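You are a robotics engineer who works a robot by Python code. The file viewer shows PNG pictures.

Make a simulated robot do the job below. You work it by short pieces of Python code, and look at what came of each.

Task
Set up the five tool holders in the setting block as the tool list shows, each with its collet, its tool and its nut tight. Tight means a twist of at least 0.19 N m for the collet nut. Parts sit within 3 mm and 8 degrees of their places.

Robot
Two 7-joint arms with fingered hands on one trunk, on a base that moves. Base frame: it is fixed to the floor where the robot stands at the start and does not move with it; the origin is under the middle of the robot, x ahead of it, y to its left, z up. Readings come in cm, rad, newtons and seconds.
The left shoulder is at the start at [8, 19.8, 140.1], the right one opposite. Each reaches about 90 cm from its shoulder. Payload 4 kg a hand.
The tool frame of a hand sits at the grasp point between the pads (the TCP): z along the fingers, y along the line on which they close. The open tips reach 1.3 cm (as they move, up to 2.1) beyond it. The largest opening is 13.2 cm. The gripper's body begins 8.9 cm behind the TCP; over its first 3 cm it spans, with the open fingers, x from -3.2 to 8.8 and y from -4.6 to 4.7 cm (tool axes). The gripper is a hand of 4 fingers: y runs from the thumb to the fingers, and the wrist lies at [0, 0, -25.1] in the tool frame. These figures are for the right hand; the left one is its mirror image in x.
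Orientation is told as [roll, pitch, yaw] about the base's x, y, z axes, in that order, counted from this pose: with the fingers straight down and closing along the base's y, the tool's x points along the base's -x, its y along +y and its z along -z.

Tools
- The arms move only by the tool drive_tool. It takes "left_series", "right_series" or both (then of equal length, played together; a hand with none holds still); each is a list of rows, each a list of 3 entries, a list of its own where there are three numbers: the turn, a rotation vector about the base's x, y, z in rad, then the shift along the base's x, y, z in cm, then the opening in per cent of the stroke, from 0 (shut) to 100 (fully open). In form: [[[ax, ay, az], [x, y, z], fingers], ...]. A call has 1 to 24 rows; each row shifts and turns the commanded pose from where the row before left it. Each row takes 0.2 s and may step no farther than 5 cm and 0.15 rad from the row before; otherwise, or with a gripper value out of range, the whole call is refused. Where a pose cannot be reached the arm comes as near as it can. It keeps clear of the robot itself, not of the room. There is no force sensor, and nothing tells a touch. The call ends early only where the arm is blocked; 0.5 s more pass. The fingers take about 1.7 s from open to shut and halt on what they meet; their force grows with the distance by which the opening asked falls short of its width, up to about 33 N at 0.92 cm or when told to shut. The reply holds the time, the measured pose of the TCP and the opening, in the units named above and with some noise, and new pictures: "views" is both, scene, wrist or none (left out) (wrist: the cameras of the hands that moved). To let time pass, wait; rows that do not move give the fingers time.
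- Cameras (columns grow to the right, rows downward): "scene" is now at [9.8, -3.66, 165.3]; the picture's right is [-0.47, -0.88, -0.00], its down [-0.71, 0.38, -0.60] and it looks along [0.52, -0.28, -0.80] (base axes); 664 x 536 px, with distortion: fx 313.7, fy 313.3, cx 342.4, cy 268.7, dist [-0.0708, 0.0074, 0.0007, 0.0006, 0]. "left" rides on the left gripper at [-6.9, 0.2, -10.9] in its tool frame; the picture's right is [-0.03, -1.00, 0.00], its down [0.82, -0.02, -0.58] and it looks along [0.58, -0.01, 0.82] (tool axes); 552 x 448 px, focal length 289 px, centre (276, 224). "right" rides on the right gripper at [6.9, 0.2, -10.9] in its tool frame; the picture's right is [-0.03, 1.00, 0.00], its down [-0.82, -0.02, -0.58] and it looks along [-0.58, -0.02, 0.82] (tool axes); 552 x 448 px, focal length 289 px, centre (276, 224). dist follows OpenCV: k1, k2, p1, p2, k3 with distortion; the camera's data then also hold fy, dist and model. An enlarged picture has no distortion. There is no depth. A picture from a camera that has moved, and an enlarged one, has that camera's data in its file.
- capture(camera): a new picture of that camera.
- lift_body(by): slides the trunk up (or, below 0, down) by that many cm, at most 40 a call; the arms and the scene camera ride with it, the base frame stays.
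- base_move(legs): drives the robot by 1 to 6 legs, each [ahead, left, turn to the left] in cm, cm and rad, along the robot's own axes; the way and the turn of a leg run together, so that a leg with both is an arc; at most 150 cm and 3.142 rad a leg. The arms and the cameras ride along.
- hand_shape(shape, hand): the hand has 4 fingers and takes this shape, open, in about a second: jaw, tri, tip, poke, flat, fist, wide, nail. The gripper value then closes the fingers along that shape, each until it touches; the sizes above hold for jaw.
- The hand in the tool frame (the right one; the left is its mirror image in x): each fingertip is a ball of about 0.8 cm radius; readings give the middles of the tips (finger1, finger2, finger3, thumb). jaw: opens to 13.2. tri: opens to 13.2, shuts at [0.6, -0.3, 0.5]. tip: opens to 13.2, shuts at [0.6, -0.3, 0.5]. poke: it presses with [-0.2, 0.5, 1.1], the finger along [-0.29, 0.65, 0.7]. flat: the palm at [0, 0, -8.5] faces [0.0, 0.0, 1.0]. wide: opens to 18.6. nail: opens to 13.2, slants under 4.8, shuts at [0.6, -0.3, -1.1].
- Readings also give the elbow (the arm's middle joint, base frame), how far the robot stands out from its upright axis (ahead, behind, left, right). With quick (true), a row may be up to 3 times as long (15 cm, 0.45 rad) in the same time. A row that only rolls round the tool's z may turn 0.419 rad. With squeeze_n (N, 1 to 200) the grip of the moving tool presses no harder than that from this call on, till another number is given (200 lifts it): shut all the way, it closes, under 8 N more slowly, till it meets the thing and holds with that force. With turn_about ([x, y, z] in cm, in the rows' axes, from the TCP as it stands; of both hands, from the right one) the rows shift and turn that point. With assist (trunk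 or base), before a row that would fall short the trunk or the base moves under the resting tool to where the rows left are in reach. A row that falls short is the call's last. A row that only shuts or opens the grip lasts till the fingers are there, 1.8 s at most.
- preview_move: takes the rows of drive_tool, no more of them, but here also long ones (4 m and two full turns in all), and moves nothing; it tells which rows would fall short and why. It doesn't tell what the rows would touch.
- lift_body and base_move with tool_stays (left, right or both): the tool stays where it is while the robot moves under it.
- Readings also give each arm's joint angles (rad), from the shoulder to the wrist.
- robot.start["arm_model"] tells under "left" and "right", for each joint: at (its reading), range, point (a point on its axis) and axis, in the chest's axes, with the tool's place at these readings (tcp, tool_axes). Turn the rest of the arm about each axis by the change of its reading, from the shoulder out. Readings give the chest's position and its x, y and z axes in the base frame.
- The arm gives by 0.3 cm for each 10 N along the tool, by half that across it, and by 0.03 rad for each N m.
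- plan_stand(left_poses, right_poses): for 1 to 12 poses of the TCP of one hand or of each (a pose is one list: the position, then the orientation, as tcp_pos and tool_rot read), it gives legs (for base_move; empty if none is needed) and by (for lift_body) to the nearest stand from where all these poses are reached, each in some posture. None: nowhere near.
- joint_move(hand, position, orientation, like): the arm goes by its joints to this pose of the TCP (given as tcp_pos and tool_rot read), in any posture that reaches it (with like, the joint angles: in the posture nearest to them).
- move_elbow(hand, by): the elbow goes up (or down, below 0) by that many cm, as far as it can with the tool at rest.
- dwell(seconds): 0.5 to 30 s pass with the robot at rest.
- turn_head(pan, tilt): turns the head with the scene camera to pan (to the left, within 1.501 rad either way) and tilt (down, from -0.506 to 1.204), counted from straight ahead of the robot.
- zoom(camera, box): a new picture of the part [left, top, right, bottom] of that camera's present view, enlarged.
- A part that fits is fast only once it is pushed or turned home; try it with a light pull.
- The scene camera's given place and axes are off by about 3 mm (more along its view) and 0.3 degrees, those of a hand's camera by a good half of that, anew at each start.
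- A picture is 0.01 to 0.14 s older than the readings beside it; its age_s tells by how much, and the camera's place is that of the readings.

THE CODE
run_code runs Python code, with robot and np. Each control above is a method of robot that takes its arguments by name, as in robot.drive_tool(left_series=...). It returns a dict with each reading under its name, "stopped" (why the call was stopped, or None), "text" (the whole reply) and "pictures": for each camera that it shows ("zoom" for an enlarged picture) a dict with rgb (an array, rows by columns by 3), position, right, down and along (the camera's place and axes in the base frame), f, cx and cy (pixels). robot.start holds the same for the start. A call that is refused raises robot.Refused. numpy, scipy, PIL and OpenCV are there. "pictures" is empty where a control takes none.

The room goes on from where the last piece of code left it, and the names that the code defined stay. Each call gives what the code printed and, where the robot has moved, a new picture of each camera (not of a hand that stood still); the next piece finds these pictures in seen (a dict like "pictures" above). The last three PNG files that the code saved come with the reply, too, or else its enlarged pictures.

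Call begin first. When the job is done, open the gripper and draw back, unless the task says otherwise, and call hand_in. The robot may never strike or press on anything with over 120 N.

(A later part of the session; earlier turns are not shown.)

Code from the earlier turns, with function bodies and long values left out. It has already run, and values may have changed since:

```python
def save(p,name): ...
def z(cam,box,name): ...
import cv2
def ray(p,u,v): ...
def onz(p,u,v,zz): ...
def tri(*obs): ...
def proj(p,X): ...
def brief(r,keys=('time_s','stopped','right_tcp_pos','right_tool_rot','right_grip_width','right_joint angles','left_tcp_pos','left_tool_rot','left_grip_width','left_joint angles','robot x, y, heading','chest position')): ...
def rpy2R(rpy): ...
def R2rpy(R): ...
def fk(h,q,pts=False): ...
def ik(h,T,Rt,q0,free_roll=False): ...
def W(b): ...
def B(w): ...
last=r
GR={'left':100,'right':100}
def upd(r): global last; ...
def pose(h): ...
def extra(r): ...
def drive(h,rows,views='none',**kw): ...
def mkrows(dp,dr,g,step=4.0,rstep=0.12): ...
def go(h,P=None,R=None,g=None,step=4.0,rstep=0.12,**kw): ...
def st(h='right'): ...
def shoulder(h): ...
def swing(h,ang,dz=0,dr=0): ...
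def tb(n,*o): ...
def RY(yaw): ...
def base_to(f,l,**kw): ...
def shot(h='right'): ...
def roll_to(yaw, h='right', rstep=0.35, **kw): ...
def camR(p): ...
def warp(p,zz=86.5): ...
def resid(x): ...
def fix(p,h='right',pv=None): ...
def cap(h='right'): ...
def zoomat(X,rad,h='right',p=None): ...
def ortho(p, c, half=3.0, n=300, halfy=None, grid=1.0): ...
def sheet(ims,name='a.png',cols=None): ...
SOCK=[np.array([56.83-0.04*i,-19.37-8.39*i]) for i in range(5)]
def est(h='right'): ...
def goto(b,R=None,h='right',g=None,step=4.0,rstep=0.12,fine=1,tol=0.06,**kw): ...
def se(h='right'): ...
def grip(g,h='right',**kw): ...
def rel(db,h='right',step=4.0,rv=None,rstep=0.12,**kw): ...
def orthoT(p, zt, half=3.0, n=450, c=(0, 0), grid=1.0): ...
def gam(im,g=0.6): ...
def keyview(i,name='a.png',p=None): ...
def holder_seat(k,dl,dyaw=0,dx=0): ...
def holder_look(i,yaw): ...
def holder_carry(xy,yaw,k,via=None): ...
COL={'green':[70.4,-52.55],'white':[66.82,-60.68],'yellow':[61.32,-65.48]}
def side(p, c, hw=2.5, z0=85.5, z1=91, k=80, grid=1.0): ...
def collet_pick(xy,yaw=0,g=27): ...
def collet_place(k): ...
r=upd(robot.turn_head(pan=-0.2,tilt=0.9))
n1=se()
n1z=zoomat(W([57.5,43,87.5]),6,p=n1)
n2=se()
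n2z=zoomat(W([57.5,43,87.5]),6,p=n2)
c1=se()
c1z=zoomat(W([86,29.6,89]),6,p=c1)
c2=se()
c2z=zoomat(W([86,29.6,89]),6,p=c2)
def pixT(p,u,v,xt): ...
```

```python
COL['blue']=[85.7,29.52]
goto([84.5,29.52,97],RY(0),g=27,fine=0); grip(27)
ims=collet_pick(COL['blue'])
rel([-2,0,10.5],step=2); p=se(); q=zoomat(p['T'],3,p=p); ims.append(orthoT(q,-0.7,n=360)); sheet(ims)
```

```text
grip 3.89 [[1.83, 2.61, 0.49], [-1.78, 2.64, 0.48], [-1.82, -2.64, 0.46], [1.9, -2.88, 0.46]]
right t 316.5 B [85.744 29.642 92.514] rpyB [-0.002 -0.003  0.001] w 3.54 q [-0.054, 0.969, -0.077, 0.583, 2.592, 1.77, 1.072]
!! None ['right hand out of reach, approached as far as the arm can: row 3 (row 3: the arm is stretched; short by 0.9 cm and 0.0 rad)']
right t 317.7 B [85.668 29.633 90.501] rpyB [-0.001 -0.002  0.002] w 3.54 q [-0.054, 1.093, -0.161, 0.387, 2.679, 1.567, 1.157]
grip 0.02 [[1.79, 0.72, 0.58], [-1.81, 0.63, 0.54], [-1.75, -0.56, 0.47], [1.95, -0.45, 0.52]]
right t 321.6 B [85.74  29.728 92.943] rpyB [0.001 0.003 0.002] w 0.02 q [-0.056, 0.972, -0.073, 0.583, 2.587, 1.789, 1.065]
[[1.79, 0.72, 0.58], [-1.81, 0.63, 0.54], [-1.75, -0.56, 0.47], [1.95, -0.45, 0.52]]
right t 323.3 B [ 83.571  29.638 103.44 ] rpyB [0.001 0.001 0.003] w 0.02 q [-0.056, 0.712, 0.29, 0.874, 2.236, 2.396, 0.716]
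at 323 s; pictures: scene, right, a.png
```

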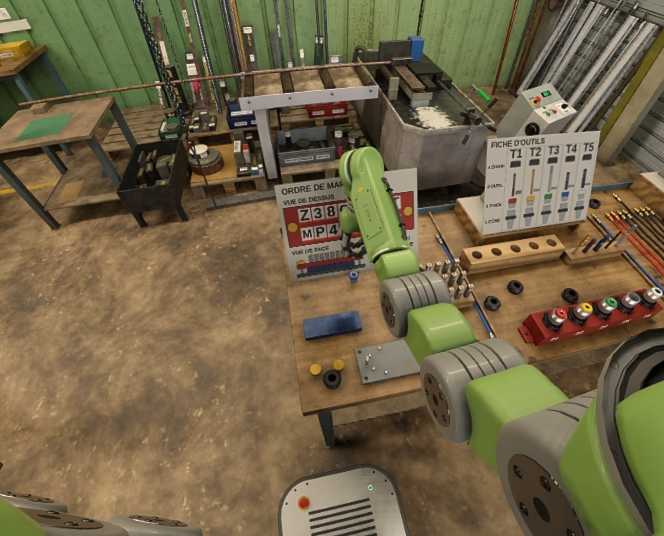

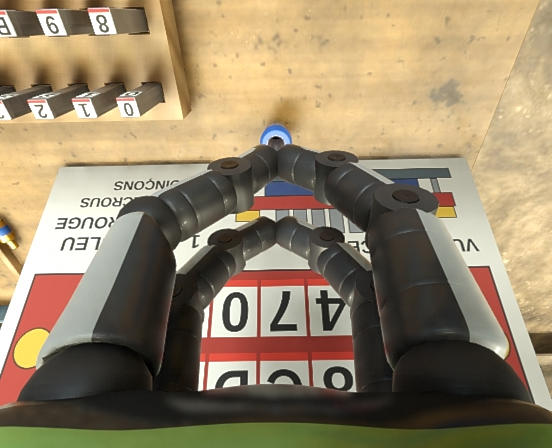

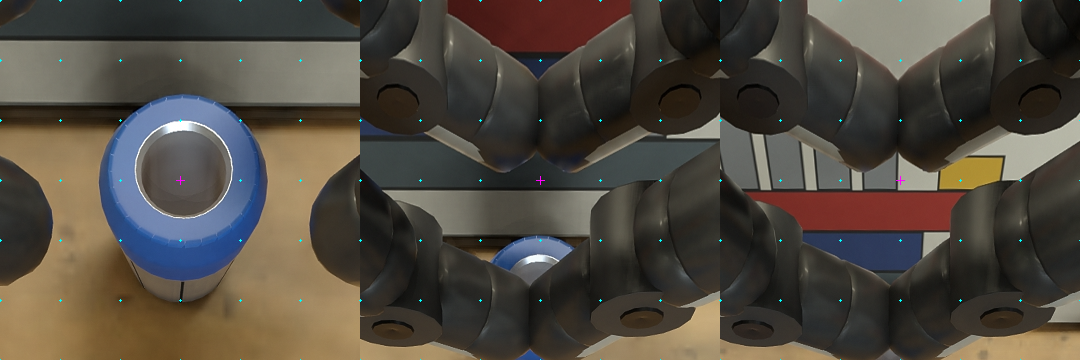

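```python
class Short(Exception): pass
def drive(h,rows,views='none',**kw):
    out=None
    for i in range(0,len(rows),24):
        a={h+'_series':rows[i:i+24]}
        out=upd(robot.drive_tool(**a,**kw)); extra(out); GR[h]=rows[min(i+23,len(rows)-1)][2]
        if out.get('stopped') or 'out of reach' in out['text']: st(h); raise Short(out.get('stopped') or 'reach')
    return out
def trunk(zc,**kw):
    r=upd(robot.lift_body(by=float(zc-last['chest position'][2]),**kw)); extra(r); print('chest',r['chest position'][2],r['trunk travel left (down, up)'])
grip(27); trunk(135,tool_stays='right')
ims=collet_pick([85.8,29.56])
rel([-3,0,10.5],step=2); p=se(); q=zoomat(p['T'],3,p=p); ims.append(orthoT(q,-0.7,n=360)); sheet(ims)
```

```text
grip 3.5 [[1.78, 2.38, 0.46], [-1.76, 2.7, 0.57], [-1.83, -2.57, 0.63], [1.86, -2.56, 0.54]]
!! None ['right hand out of reach, approached as far as the arm can: row 1']
chest 137.46 [-78.3, 5.7]
right t 330.2 B [85.755 29.564 92.586] rpyB [-0.003 -0.001  0.   ] w 3.5 q [-0.052, 0.92, -0.028, 0.744, 2.48, 1.997, 0.958]
right t 331.9 B [85.787 29.536 88.875] rpyB [ 0.002 -0.005 -0.   ] w 3.5 q [-0.052, 0.981, -0.112, 0.628, 2.583, 1.798, 1.056]
grip 0.16 [[1.84, 0.8, 0.35], [-1.81, 0.56, 0.46], [-1.81, -0.57, 0.46], [1.94, -0.84, 0.39]]
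right t 335.7 B [85.754 29.65  91.398] rpyB [ 0.002 -0.006  0.   ] w 0.16 q [-0.056, 0.916, -0.04, 0.731, 2.508, 1.951, 0.984]
[[1.84, 0.8, 0.35], [-1.81, 0.56, 0.46], [-1.81, -0.57, 0.46], [1.94, -0.84, 0.39]]
right t 338.0 B [ 82.623  29.593 101.819] rpyB [0.003 0.001 0.   ] w 0.16 q [-0.054, 0.682, 0.33, 0.96, 2.093, 2.588, 0.569]
at 338 s; pictures: scene, right, left, a.png
```

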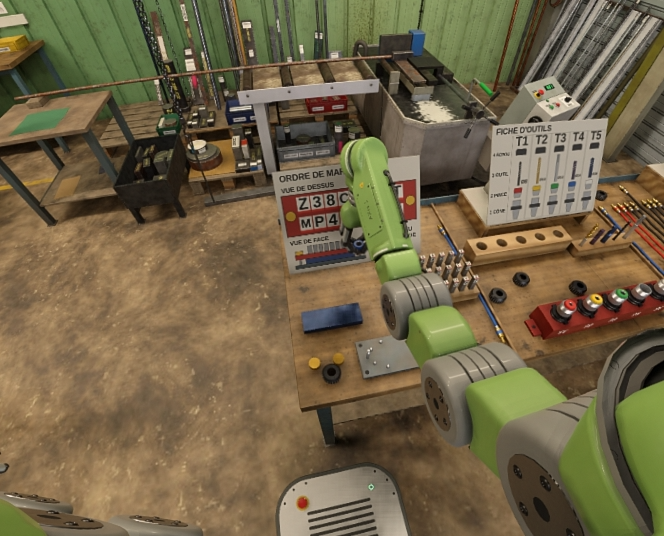

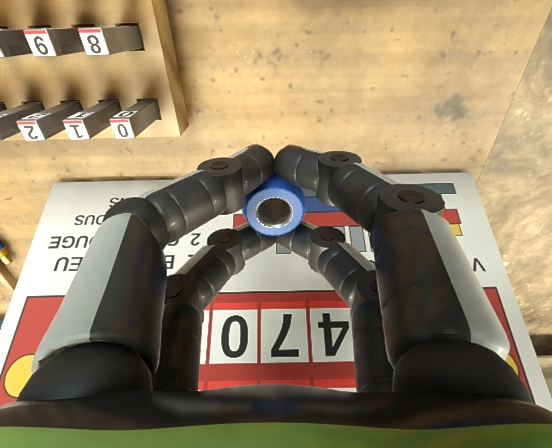

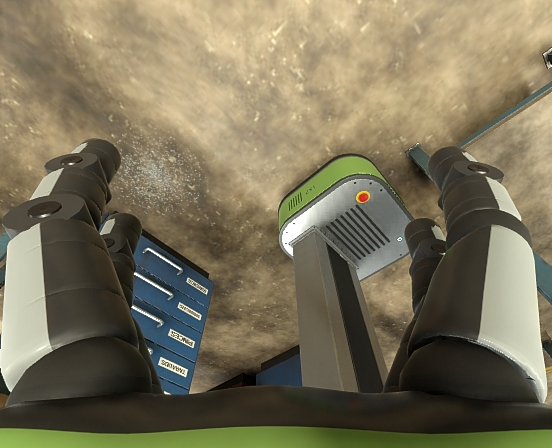

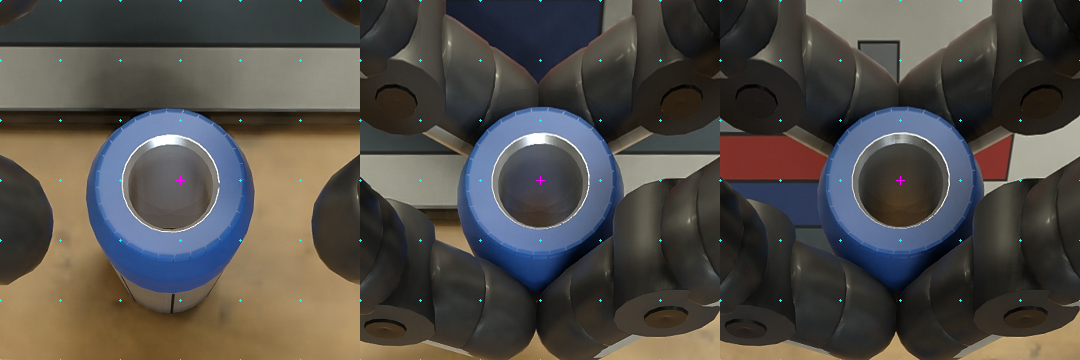

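```python
goto([71,29.6,101],RY(0),fine=0,step=3); trunk(142)
base_to(13,-14); p=se()
goto([*SOCK[3],104],RY(0),fine=0,step=3)
p=se(); q=zoomat(W([*SOCK[3],96]),6,p=p)
sheet([ortho(q,[*SOCK[3],92.1],4,400),orthoT(zoomat(p['T'],3,p=p),-0.7,n=400)])
```

```text
chest 141.82 [-83.0, 1.0]
base [ 12.237 -14.581   0.   ] -0.01100000000000001 141.9
right t 344.4 B [ 64.937 -31.438 103.562] rpyB [-0.003 -0.001 -0.004] w 0.16 q [-0.075, 0.035, 0.876, 1.147, 1.869, 2.834, 0.37]
right t 346.1 B [ 56.851 -44.609 103.912] rpyB [-0.002 -0.001 -0.004] w 0.15 q [0.264, -0.407, 1.283, 1.117, 2.044, 2.641, 0.204]
at 346 s; pictures: scene, right, left, a.png
```

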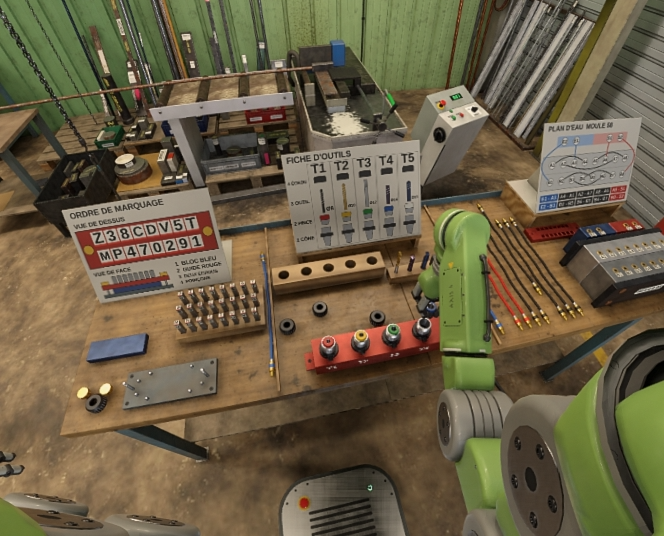

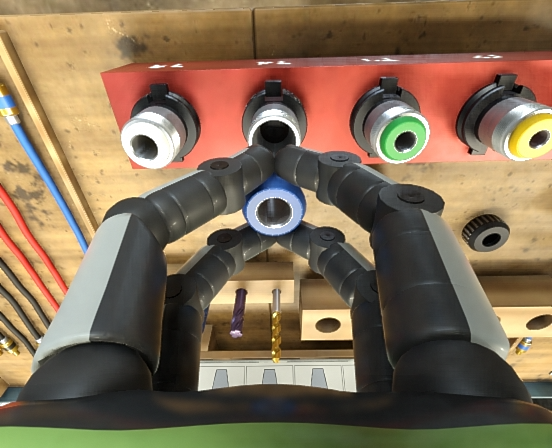

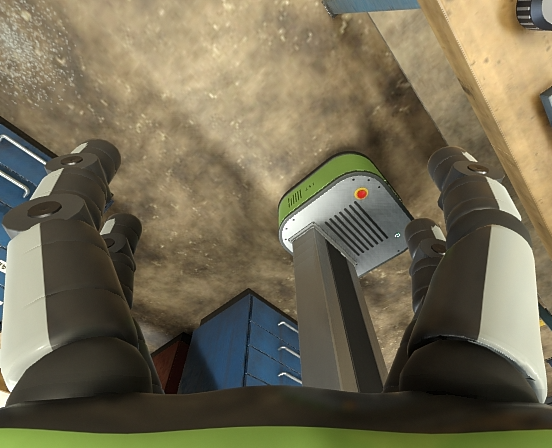

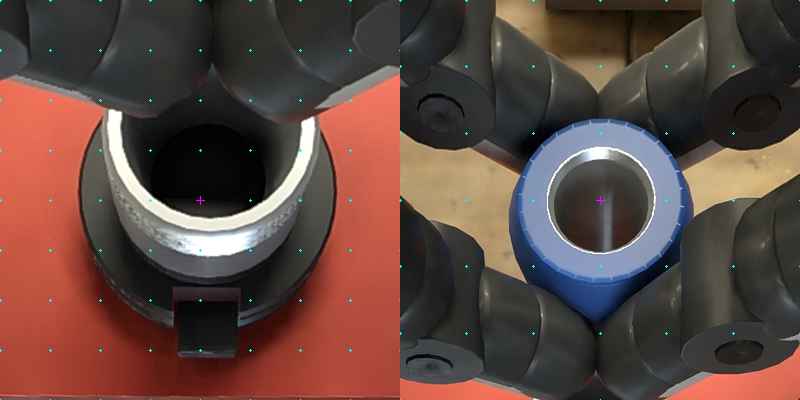

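```python
sheet(collet_place(3))
goto([64,-50,104],RY(0),g=100,fine=0); grip(100); t1=se()
goto([72,-54,106],RY(0),fine=0); t2=se()
goto([76,-54,106],RY(0),fine=0); t3=se()
sheet([ortho(v,[79.2,-54.4,zz],2.5,150,13) for zz in (89.6,) for v in (t1,t2,t3)],'b.png',1)
tz=zoomat(W([79,-54.5,96]),8,p=t3); save(tz,'c.png')
```

```text
right t 347.3 B [ 56.679 -44.462 101.444] rpyB [0.004 0.    0.005] w 0.15 q [0.272, -0.414, 1.246, 1.122, 2.119, 2.557, 0.258]
right t 349.3 B [ 56.611 -44.585  97.763] rpyB [ 0.001 -0.007 -0.005] w 0.13 q [0.271, -0.375, 1.084, 1.187, 2.222, 2.419, 0.372]
grip 3.46 [[1.74, 2.53, 0.53], [-1.77, 2.55, 0.54], [-1.77, -2.45, 0.52], [1.82, -2.58, 0.46]]
right t 351.6 B [ 56.697 -44.579 101.161] rpyB [ 0.    -0.004  0.002] w 3.48 q [0.269, -0.405, 1.215, 1.145, 2.124, 2.546, 0.272]
grip 13.21 [[1.78, 7.37, 0.53], [-1.82, 7.37, 0.61], [-1.76, -7.4, 0.6], [1.83, -7.37, 0.64]]
right t 353.2 B [ 64.007 -50.023 103.93 ] rpyB [-0.001 -0.     0.003] w 13.21 q [0.34, 0.002, 1.098, 0.845, 2.135, 2.531, 0.213]
right t 354.9 B [ 72.028 -53.932 106.03 ] rpyB [0.002 0.    0.001] w 13.21 q [0.358, 0.494, 0.747, 0.625, 2.251, 2.374, 0.312]
right t 356.3 B [ 75.785 -54.078 106.008] rpyB [ 0.     0.002 -0.008] w 13.21 q [0.335, 0.721, 0.529, 0.545, 2.335, 2.248, 0.428]
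at 356 s; pictures: scene, right, a.png, b.png, c.png
```

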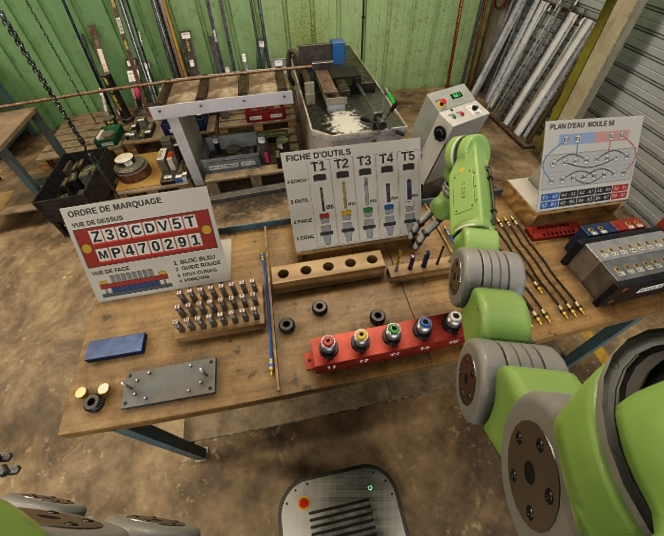

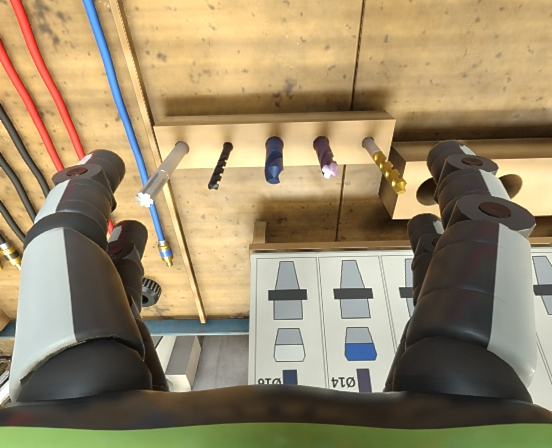

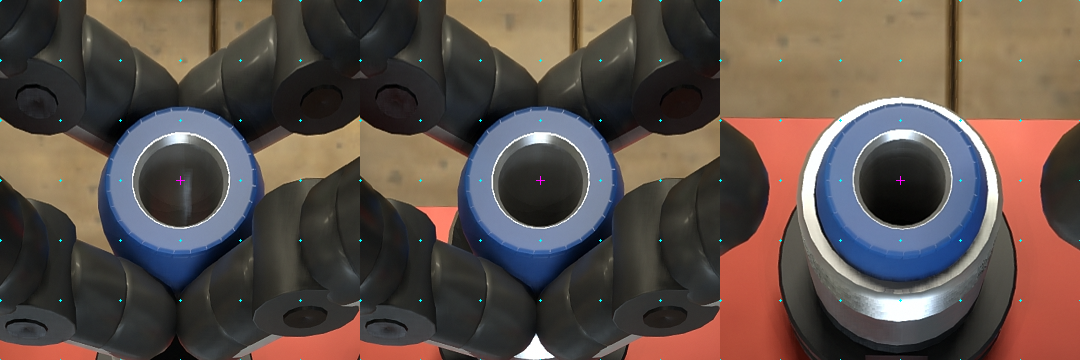

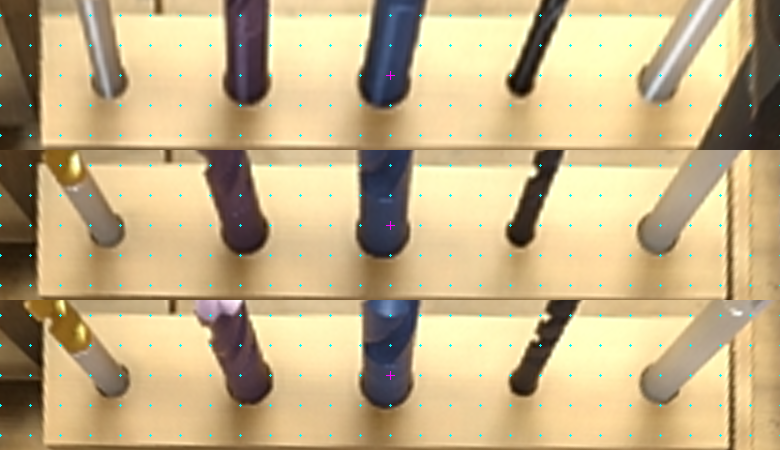

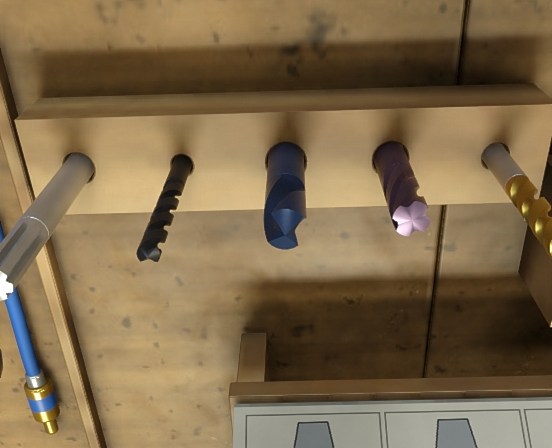

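```python
TOOL={10:[79.05,-45.05],14:[79.05,-49.62],16:[79.05,-54.2],8:[79.05,-58.78],12:[79.05,-63.35]}
goto([70,-42,106],RY(0),fine=0,g=20)
base_to(13,-25)
def T_for(b,yaw,off=(1.82,0,0)):   # TCP (bench) that puts tool-frame point off at bench point b
    return np.array(b,float)-B(RY(yaw)@np.array(off))
goto([72,-46,106],RY(0),fine=0); w0=se(); w0z=zoomat(W([79,-47,94]),7,p=w0)
goto(T_for([*TOOL[10],103],np.pi/2),RY(np.pi/2)); w1=se(); w1z=zoomat(W([*TOOL[10],96]),5,p=w1)
sheet([side(w0z,TOOL[10],1.5,88.5,101,50),side(w1z,TOOL[10],1.5,88.5,101,50),side(w0z,TOOL[14],1.5,88.5,101,50),side(t3,TOOL[16],1.5,88.5,101,50),side(t3,TOOL[8],1.5,88.5,101,50),side(t3,TOOL[12],1.5,88.5,101,50)])
```

```text
base [ 13.182 -25.462   0.   ] -0.008000000000000007 143.33
right t 361.1 B [ 71.874 -45.598 106.157] rpyB [ 0.     0.001 -0.001] w 2.5 q [0.009, 0.25, 0.899, 0.805, 2.121, 2.548, 0.532]
right t 365.7 B [ 78.961 -43.095 103.037] rpyB [-0.003 -0.003  1.573] w 2.5 q [-0.037, 0.616, 0.637, 0.454, 2.426, 2.103, -0.693]
at 366 s; pictures: scene, right, left, a.png
```

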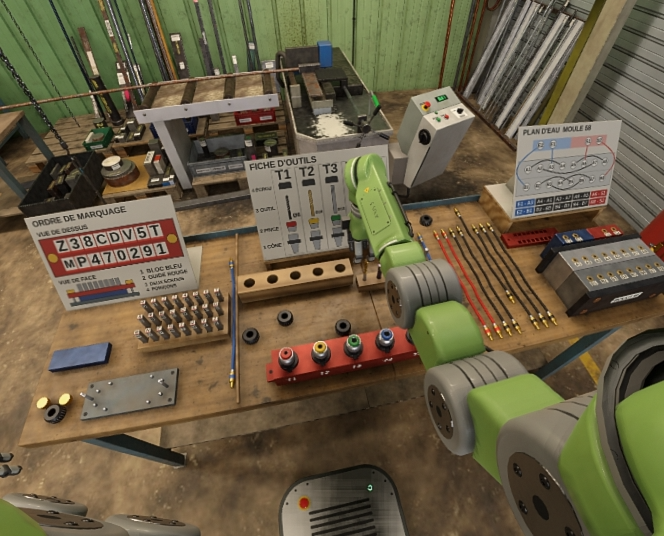

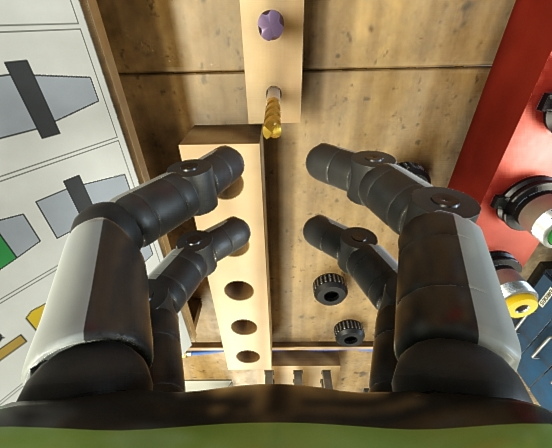

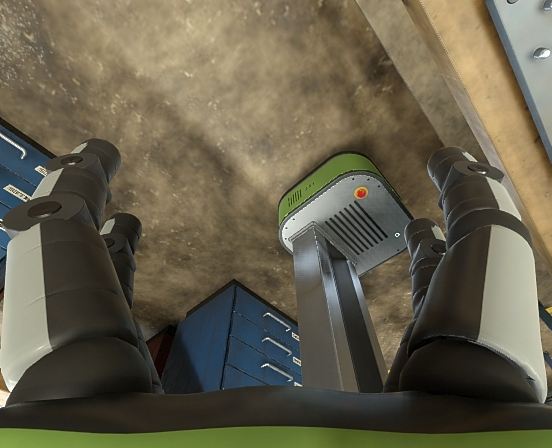

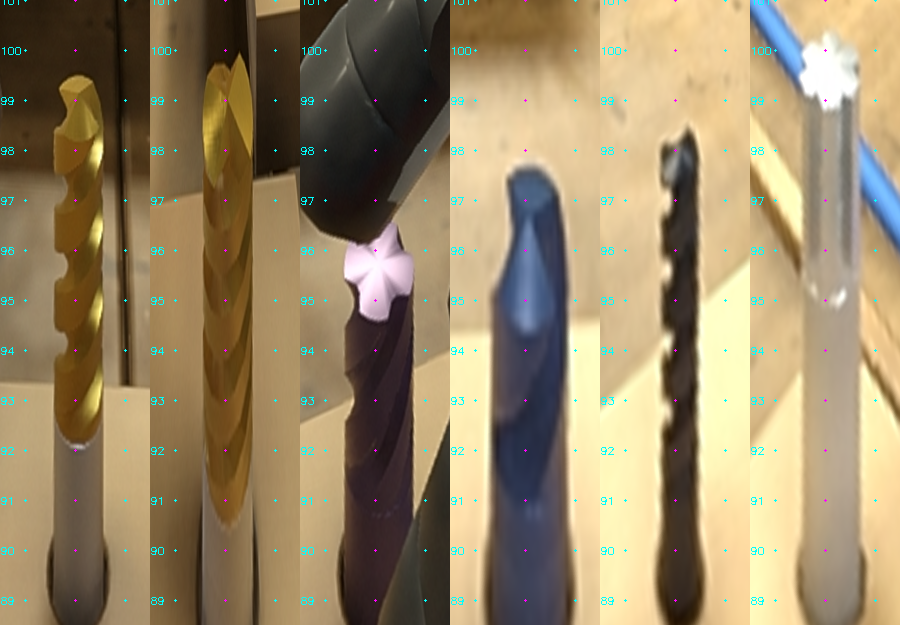

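```python
TOOL[10]=[79.08,-45.1]
goto(T_for([*TOOL[10],97.8],np.pi/2),RY(np.pi/2),step=1.5); p=se()
a=zoomat(p['T']+p['Rt']@[1.8,0,1],3,p=p)
grip(0,squeeze_n=12); r=upd(robot.dwell(seconds=0.5)); print(r['right_fingertips'])
p=se(); b=zoomat(p['T']+p['Rt']@[1.8,0,1],3,p=p)
rel([0,0,1.5],step=0.5); p=se(); c=zoomat(p['T']+p['Rt']@[1.8,0,1],3,p=p); print(last['right_fingertips'])
sheet([a['rgb'],b['rgb'],c['rgb']])
```

```text
right t 368.4 B [ 79.05  -43.396  97.726] rpyB [0.004 0.002 1.573] w 2.5 q [-0.035, 0.67, 0.469, 0.461, 2.503, 1.955, -0.614]
grip 0.0 [[1.73, 1.36, 0.68], [-1.79, 0.6, 0.6], [-1.8, -0.63, 0.62], [1.78, -0.96, 0.57]]
[[1.73, 1.36, 0.68], [-1.73, 0.63, 0.4], [-1.84, -0.4, 0.38], [1.8, -0.65, 0.54]]
right t 370.2 B [ 79.048 -43.446  97.717] rpyB [0.003 0.001 1.572] w 0.0 q [-0.033, 0.67, 0.469, 0.461, 2.503, 1.955, -0.616]
right t 371.3 B [ 79.101 -43.345  99.184] rpyB [0.002 0.002 1.573] w 0.0 q [-0.033, 0.656, 0.517, 0.463, 2.475, 2.005, -0.644]
[[1.73, 1.36, 0.68], [-1.73, 0.63, 0.4], [-1.84, -0.4, 0.38], [1.8, -0.65, 0.54]]
at 371 s; pictures: scene, right, a.png
```

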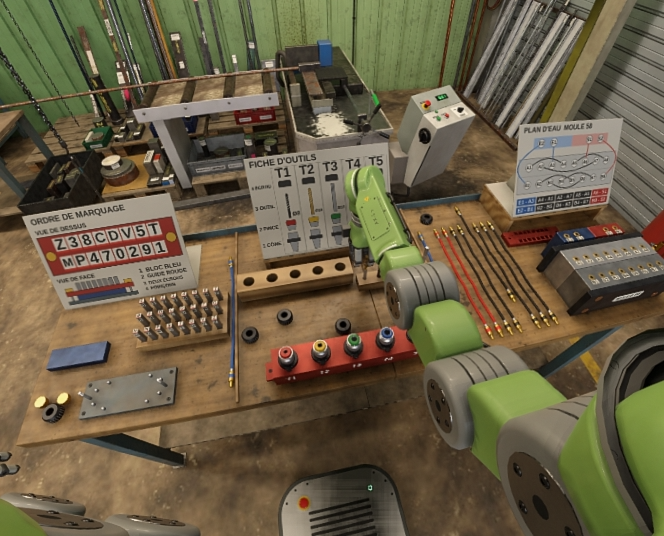

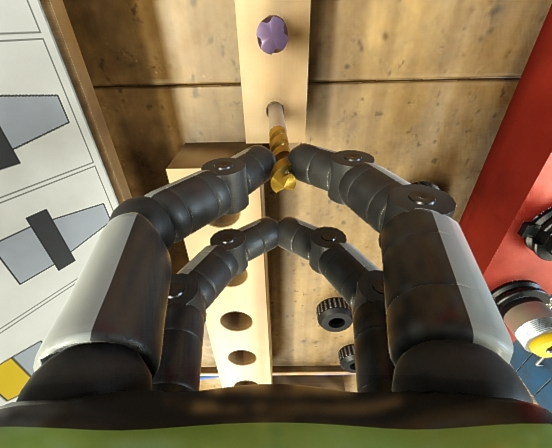

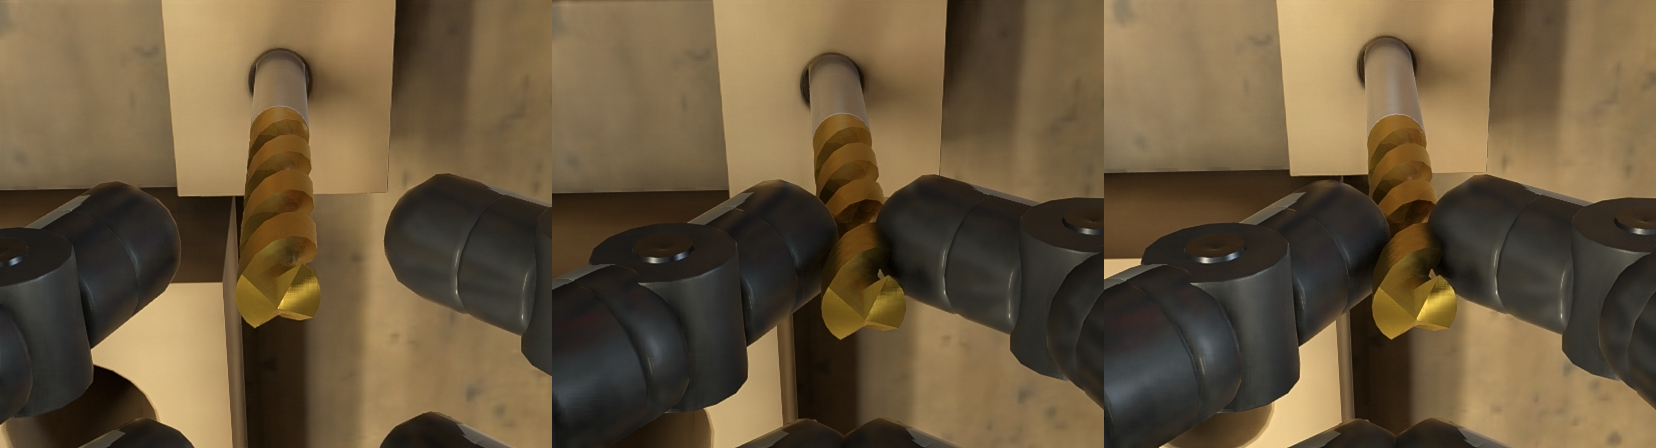

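```python
rel([0,0,3],step=0.6); rel([0,0,7.3],step=2); p=se()
goto([66,-30,109.5],RY(np.pi/2),fine=0,step=2.5); p=se()
a=zoomat(p['T']+p['Rt']@[1.8,0,3],3.5,p=p); save(a,'a.png')
r=upd(robot.turn_head(pan=0,tilt=0.9))
sc=zoomat(p['T']+p['Rt']@[1.8,0,5],8,'scene'); save(sc,'b.png')
```

```text
right t 374.1 B [ 79.163 -43.275 109.597] rpyB [0.    0.001 1.573] w 0.0 q [-0.033, 0.653, 0.784, 0.396, 2.29, 2.316, -0.829]
right t 376.2 B [ 65.898 -30.061 109.455] rpyB [0.002 0.003 1.572] w 0.0 q [-0.326, 0.026, 1.337, 0.618, 2.063, 2.616, -0.763]
at 377 s; pictures: scene, right, a.png, b.png
```

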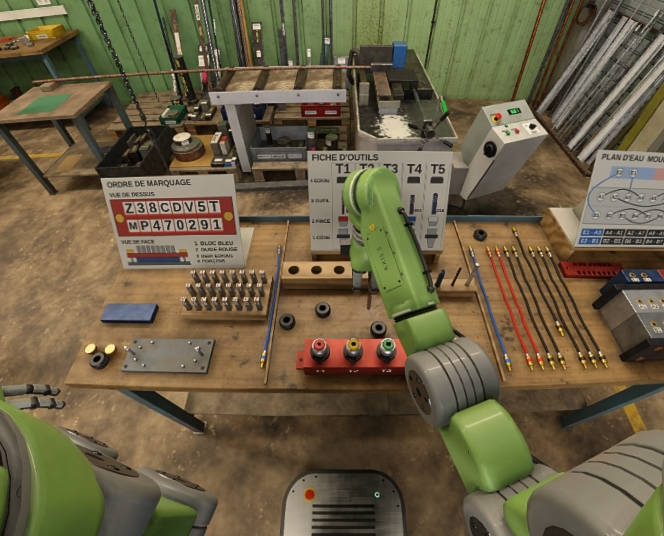

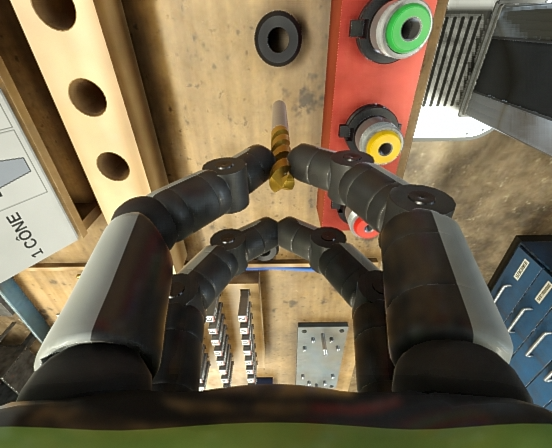

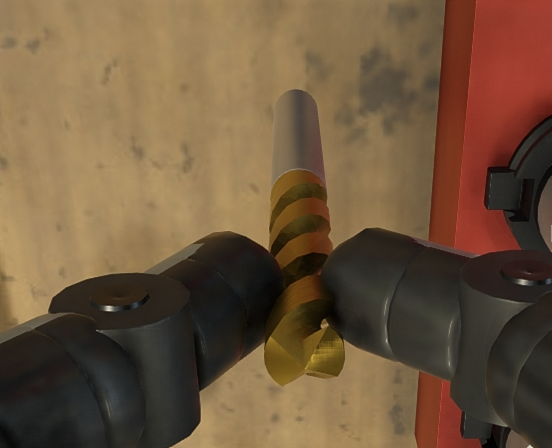

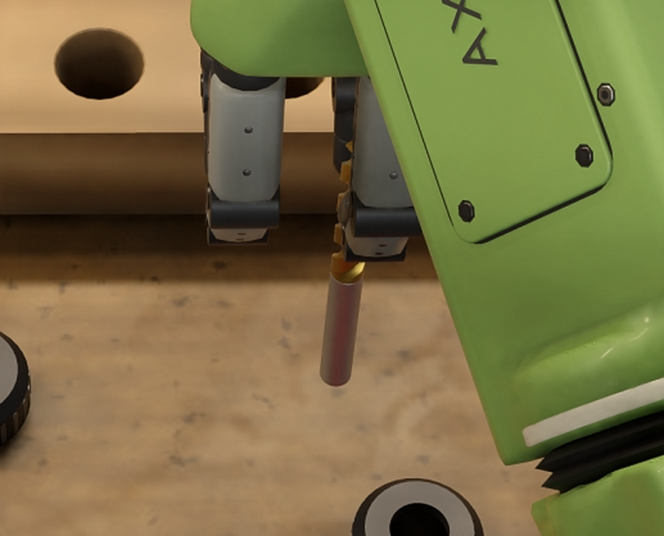

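```python
def axis2(p,u1,u2,q,v1,v2):
    n1=np.cross(ray(p,*u1)[1],ray(p,*u2)[1]); n2=np.cross(ray(q,*v1)[1],ray(q,*v2)[1]); d=np.cross(n1,n2); d/=np.linalg.norm(d); return d*np.sign(d[2])
X,e=tri((a,294.5,106),(sc,336,373)); print(B(X),e,'tool frame',p['Rt'].T@(X-p['T']))
d=axis2(a,(294.5,106),(305,345),sc,(336,373),(346,283)); print(B(d))
print('tool frame at z 11.2:', [ (lambda o,d:o+d*(zt-o[2])/d[2])(p['Rt'].T@(a['position']-p['T']),p['Rt'].T@ray(a,294.5,106)[1]) for zt in (11.2,11.7)])
OFF=np.array([1.8,0.3,11.2])
goto(T_for([*SOCK[1],98.2],np.pi/2,OFF),RY(np.pi/2),step=2); p=se()
def look2(k,zz=97.3,rw=1.6,rs=2.2):
    p=cap(); a=zoomat(W([*SOCK[k],zz]),rw,p=p); s_=zoomat(W([*SOCK[k],zz]),rs,'scene'); sheet([a['rgb'],s_['rgb']]); return a,s_
a,sc=look2(1)
```

```text
[ 65.535 -32.049  99.123] [0.074 0.074] tool frame [ 1.971  0.346 10.341]
[-0.001  0.01   1.   ]
tool frame at z 11.2: [array([ 1.706,  0.313, 11.2  ]), array([ 1.591,  0.315, 11.7  ])]
right t 379.6 B [ 57.053 -25.932 109.384] rpyB [0.01  0.005 1.572] w 0.0 q [-0.49, -0.333, 1.567, 0.787, 1.953, 2.745, -0.71]
at 380 s; pictures: scene, right, a.png
```

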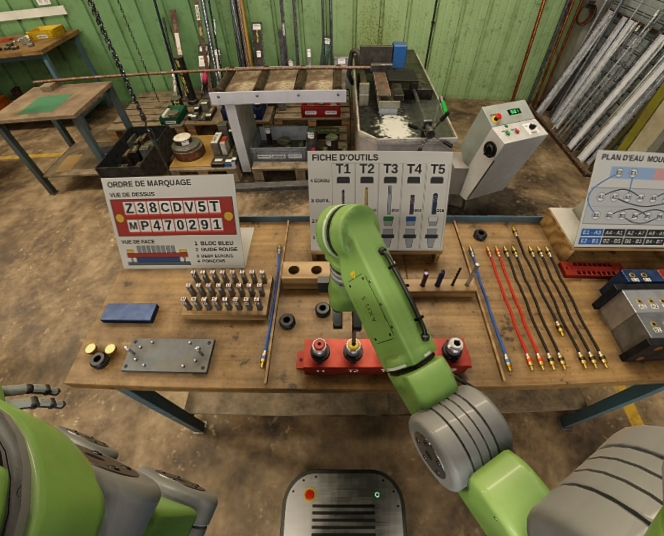

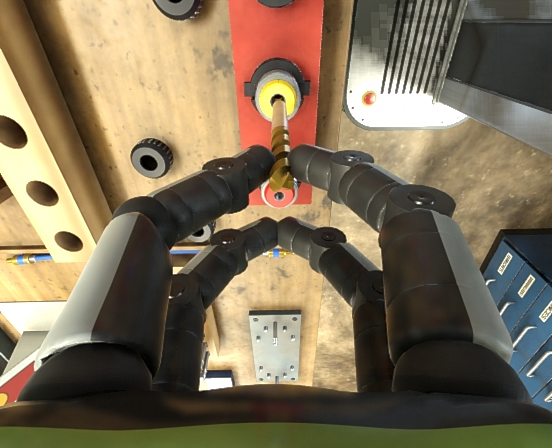

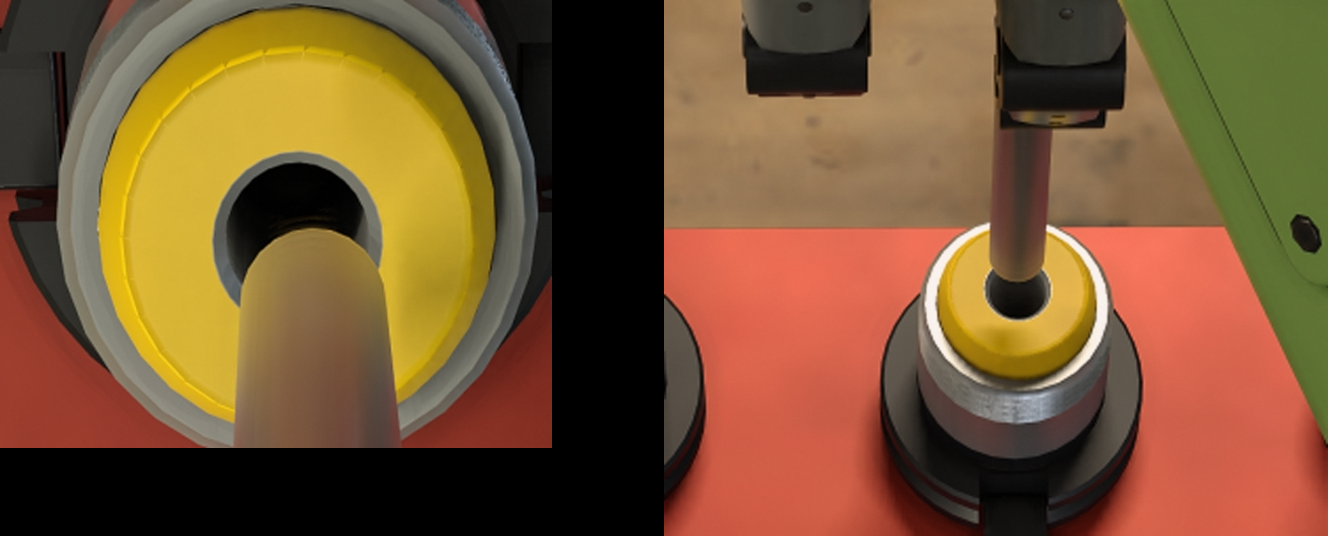

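```python
def offs(a,sc,hw,hs,tw,ts):
    H,e1=tri((a,*hw),(sc,*hs)); T,e2=tri((a,*tw),(sc,*ts)); d=B(T-H); print('hole',B(H),e1,'tool-hole',d,e2); return d
d=offs(a,sc,(298,238),(354,291),(312,299),(353,257))
rel([-d[0],-d[1],-(d[2]-0.3)],step=0.5); p=se()
a,sc=look2(1)
```

```text
hole [ 56.623 -27.923  97.368] [0.165 0.165] tool-hole [-0.069  0.06   1.57 ] [0.158 0.158]
right t 380.6 B [ 57.212 -26.132 108.178] rpyB [0.008 0.003 1.572] w 0.0 q [-0.487, -0.337, 1.511, 0.836, 1.981, 2.716, -0.686]
at 381 s; pictures: scene, right, a.png
```

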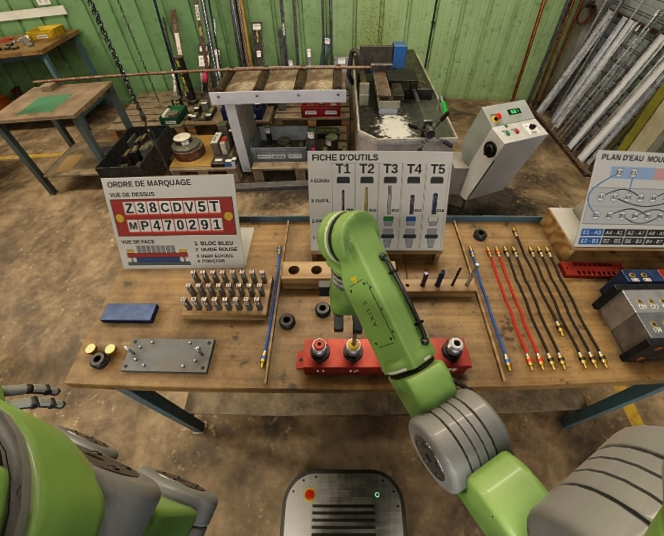

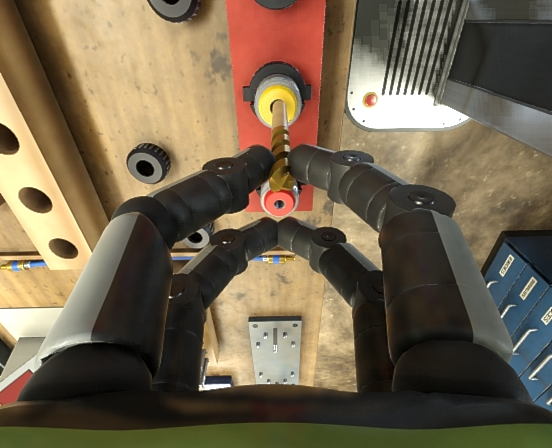

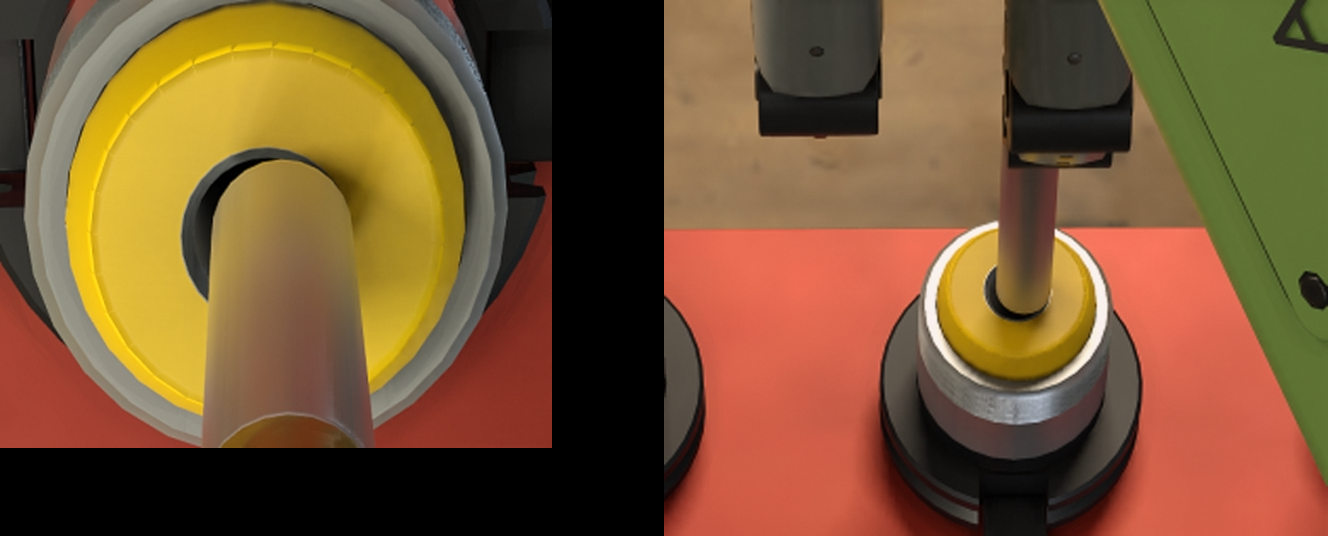

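```python
d=offs(a,sc,(268,235),(354,292),(282,230),(361,290))
rel([-d[0],-d[1],0],step=0.5); p=se()
a,sc=look2(1)
```

```text
hole [ 56.804 -27.898  97.054] [0.225 0.225] tool-hole [-0.1   -0.109  0.306] [0.232 0.232]
right t 381.1 B [ 57.098 -26.13  108.048] rpyB [0.009 0.003 1.573] w 0.0 q [-0.489, -0.326, 1.503, 0.834, 1.983, 2.712, -0.682]
at 381 s; pictures: scene, a.png
```

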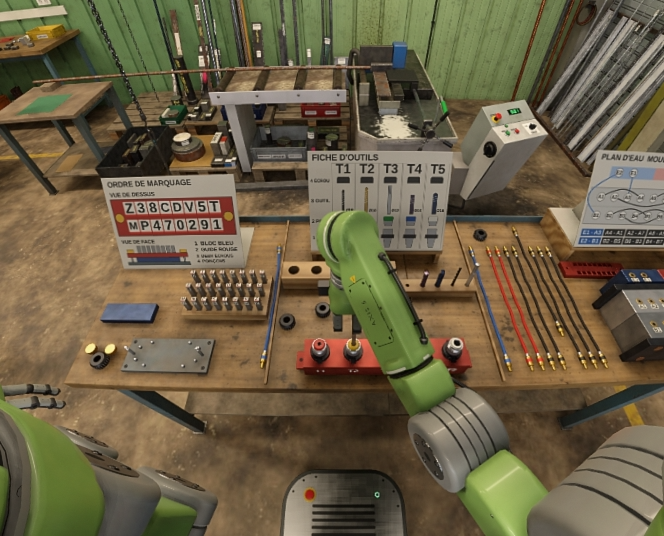

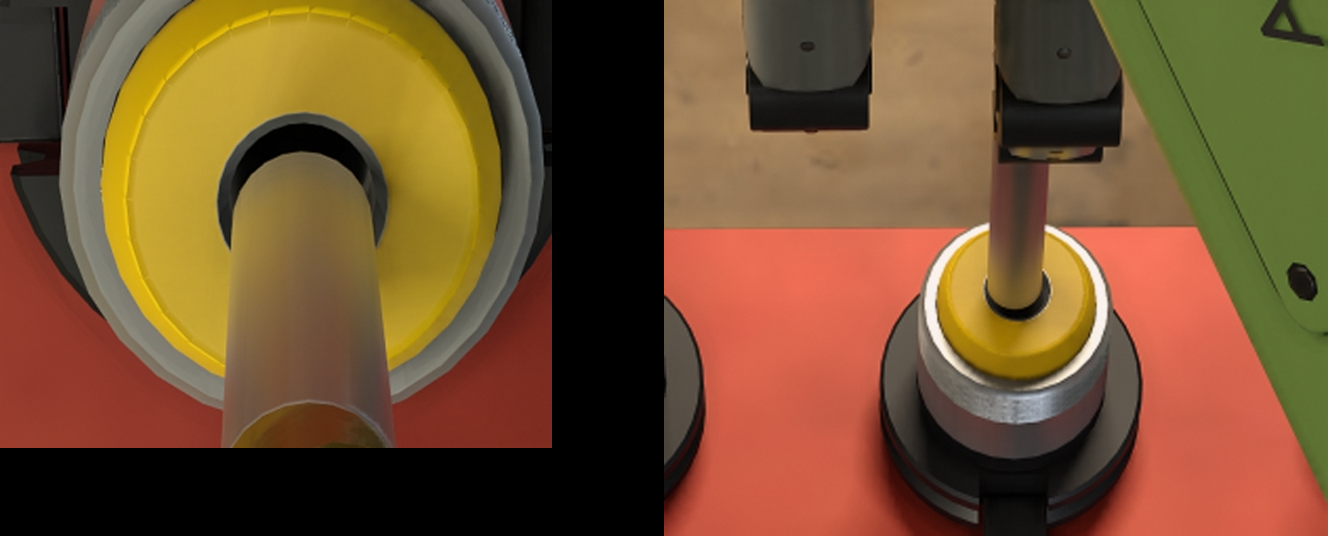

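```python
rel([0,-0.02,-1.2],step=0.3); p=se()
a,sc=look2(1,rw=2.2)
```

```text
right t 382.4 B [ 57.025 -25.983 106.799] rpyB [0.008 0.004 1.573] w 0.0 q [-0.49, -0.328, 1.45, 0.876, 2.009, 2.683, -0.654]
at 382 s; pictures: scene, right, a.png
```

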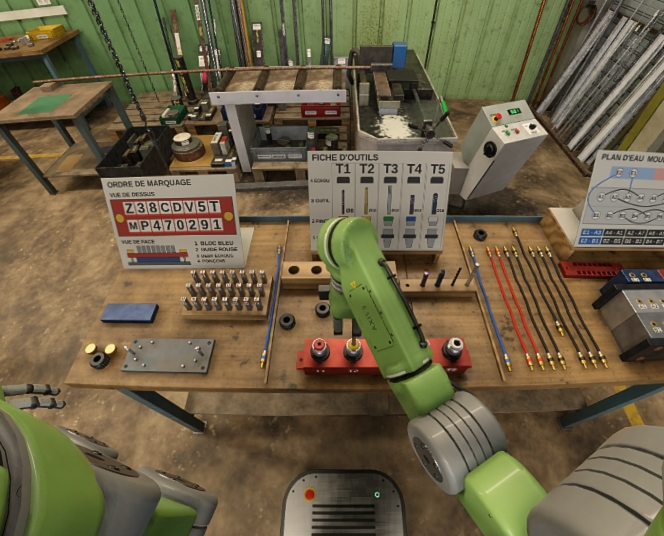

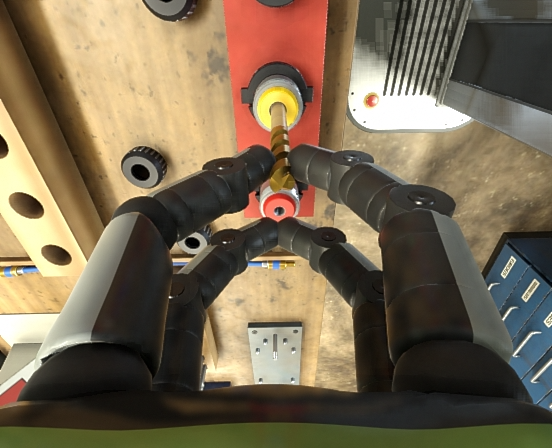

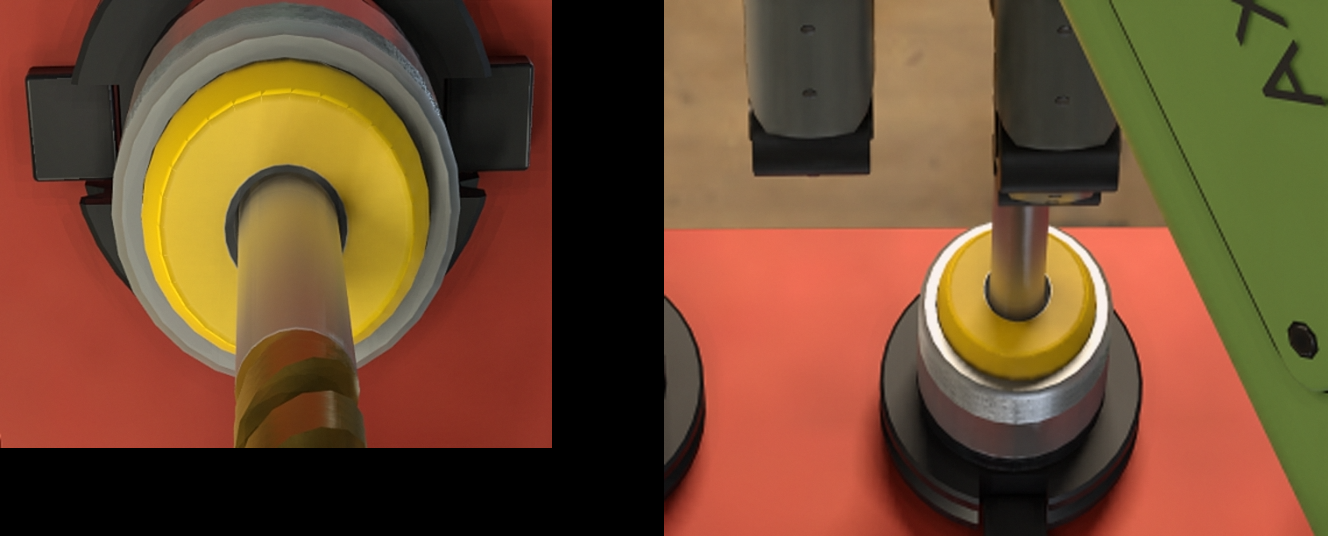

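```python
ims=[]
def hand_crop():
    q=robot.zoom(camera='right',box=[245,125,315,205])['pictures']['zoom']['rgb']; return cv2.resize(q,None,fx=.5,fy=.5,interpolation=cv2.INTER_AREA)
ims.append(hand_crop())
for dz in (1.2,0.8,0.5,0.5):
    rel([0,0,-dz],step=0.4); p=se(); ims.append(hand_crop())
sheet(ims)
```

```text
right t 383.3 B [ 57.064 -26.157 105.585] rpyB [0.009 0.004 1.574] w 0.0 q [-0.487, -0.328, 1.408, 0.895, 2.063, 2.621, -0.606]
right t 384.1 B [ 57.149 -26.011 104.919] rpyB [0.009 0.004 1.573] w 0.0 q [-0.489, -0.321, 1.374, 0.913, 2.082, 2.597, -0.585]
right t 384.8 B [ 57.176 -26.148 104.53 ] rpyB [0.007 0.003 1.574] w 0.0 q [-0.487, -0.319, 1.356, 0.925, 2.091, 2.585, -0.576]
right t 385.7 B [ 57.257 -26.063 104.343] rpyB [0.003 0.008 1.572] w 0.0 q [-0.49, -0.307, 1.344, 0.923, 2.094, 2.576, -0.567]
at 386 s; pictures: scene, right, a.png
```

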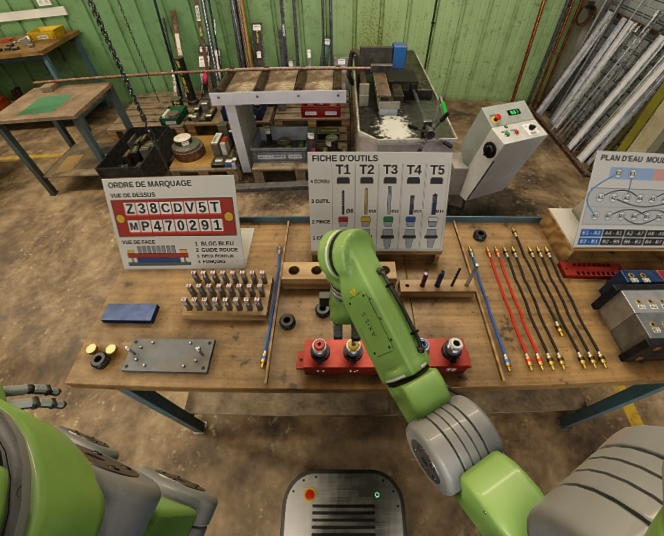

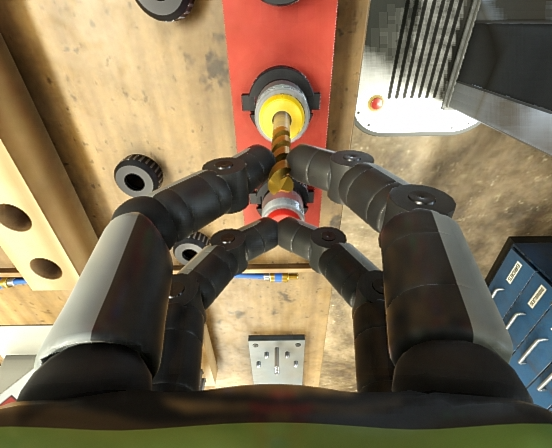

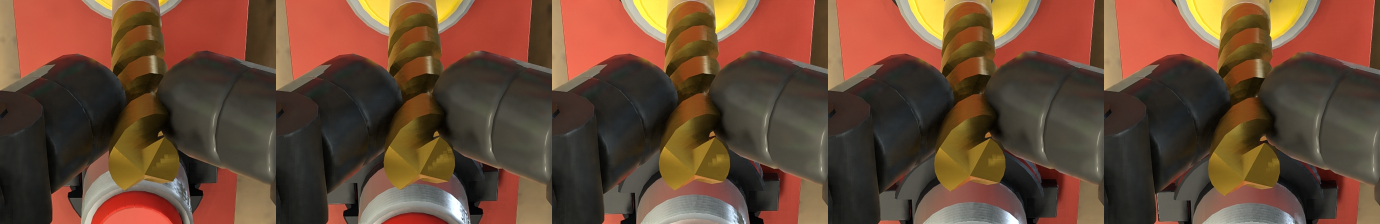

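```python
rel([0,0,0.5],step=0.4); grip(20); rel([0,0,4.5],step=1.5); p=se()
goto([66,-30,109.5],RY(np.pi/2),fine=0,step=3)
goto([66,-36,109],RY(np.pi/2),fine=0,step=3)
p=se(); sc=zoomat(W([*SOCK[1],99]),7,'scene'); save(sc,'b.png')
sheet([side(sc,SOCK[1],3,90,108,40)])
```

```text
grip 2.6 [[1.86, 2.23, 0.51], [-1.9, 2.08, 0.48], [-1.72, -2.17, 0.47], [1.86, -2.08, 0.52]]
right t 389.2 B [ 57.123 -26.025 108.84 ] rpyB [0.007 0.003 1.573] w 2.6 q [-0.489, -0.332, 1.539, 0.803, 1.983, 2.712, -0.682]
right t 391.5 B [ 66.117 -35.833 108.983] rpyB [-0.004 -0.005  1.566] w 2.6 q [-0.199, -0.07, 1.407, 0.639, 2.093, 2.587, -0.855]
at 392 s; pictures: scene, right, b.png, a.png
```

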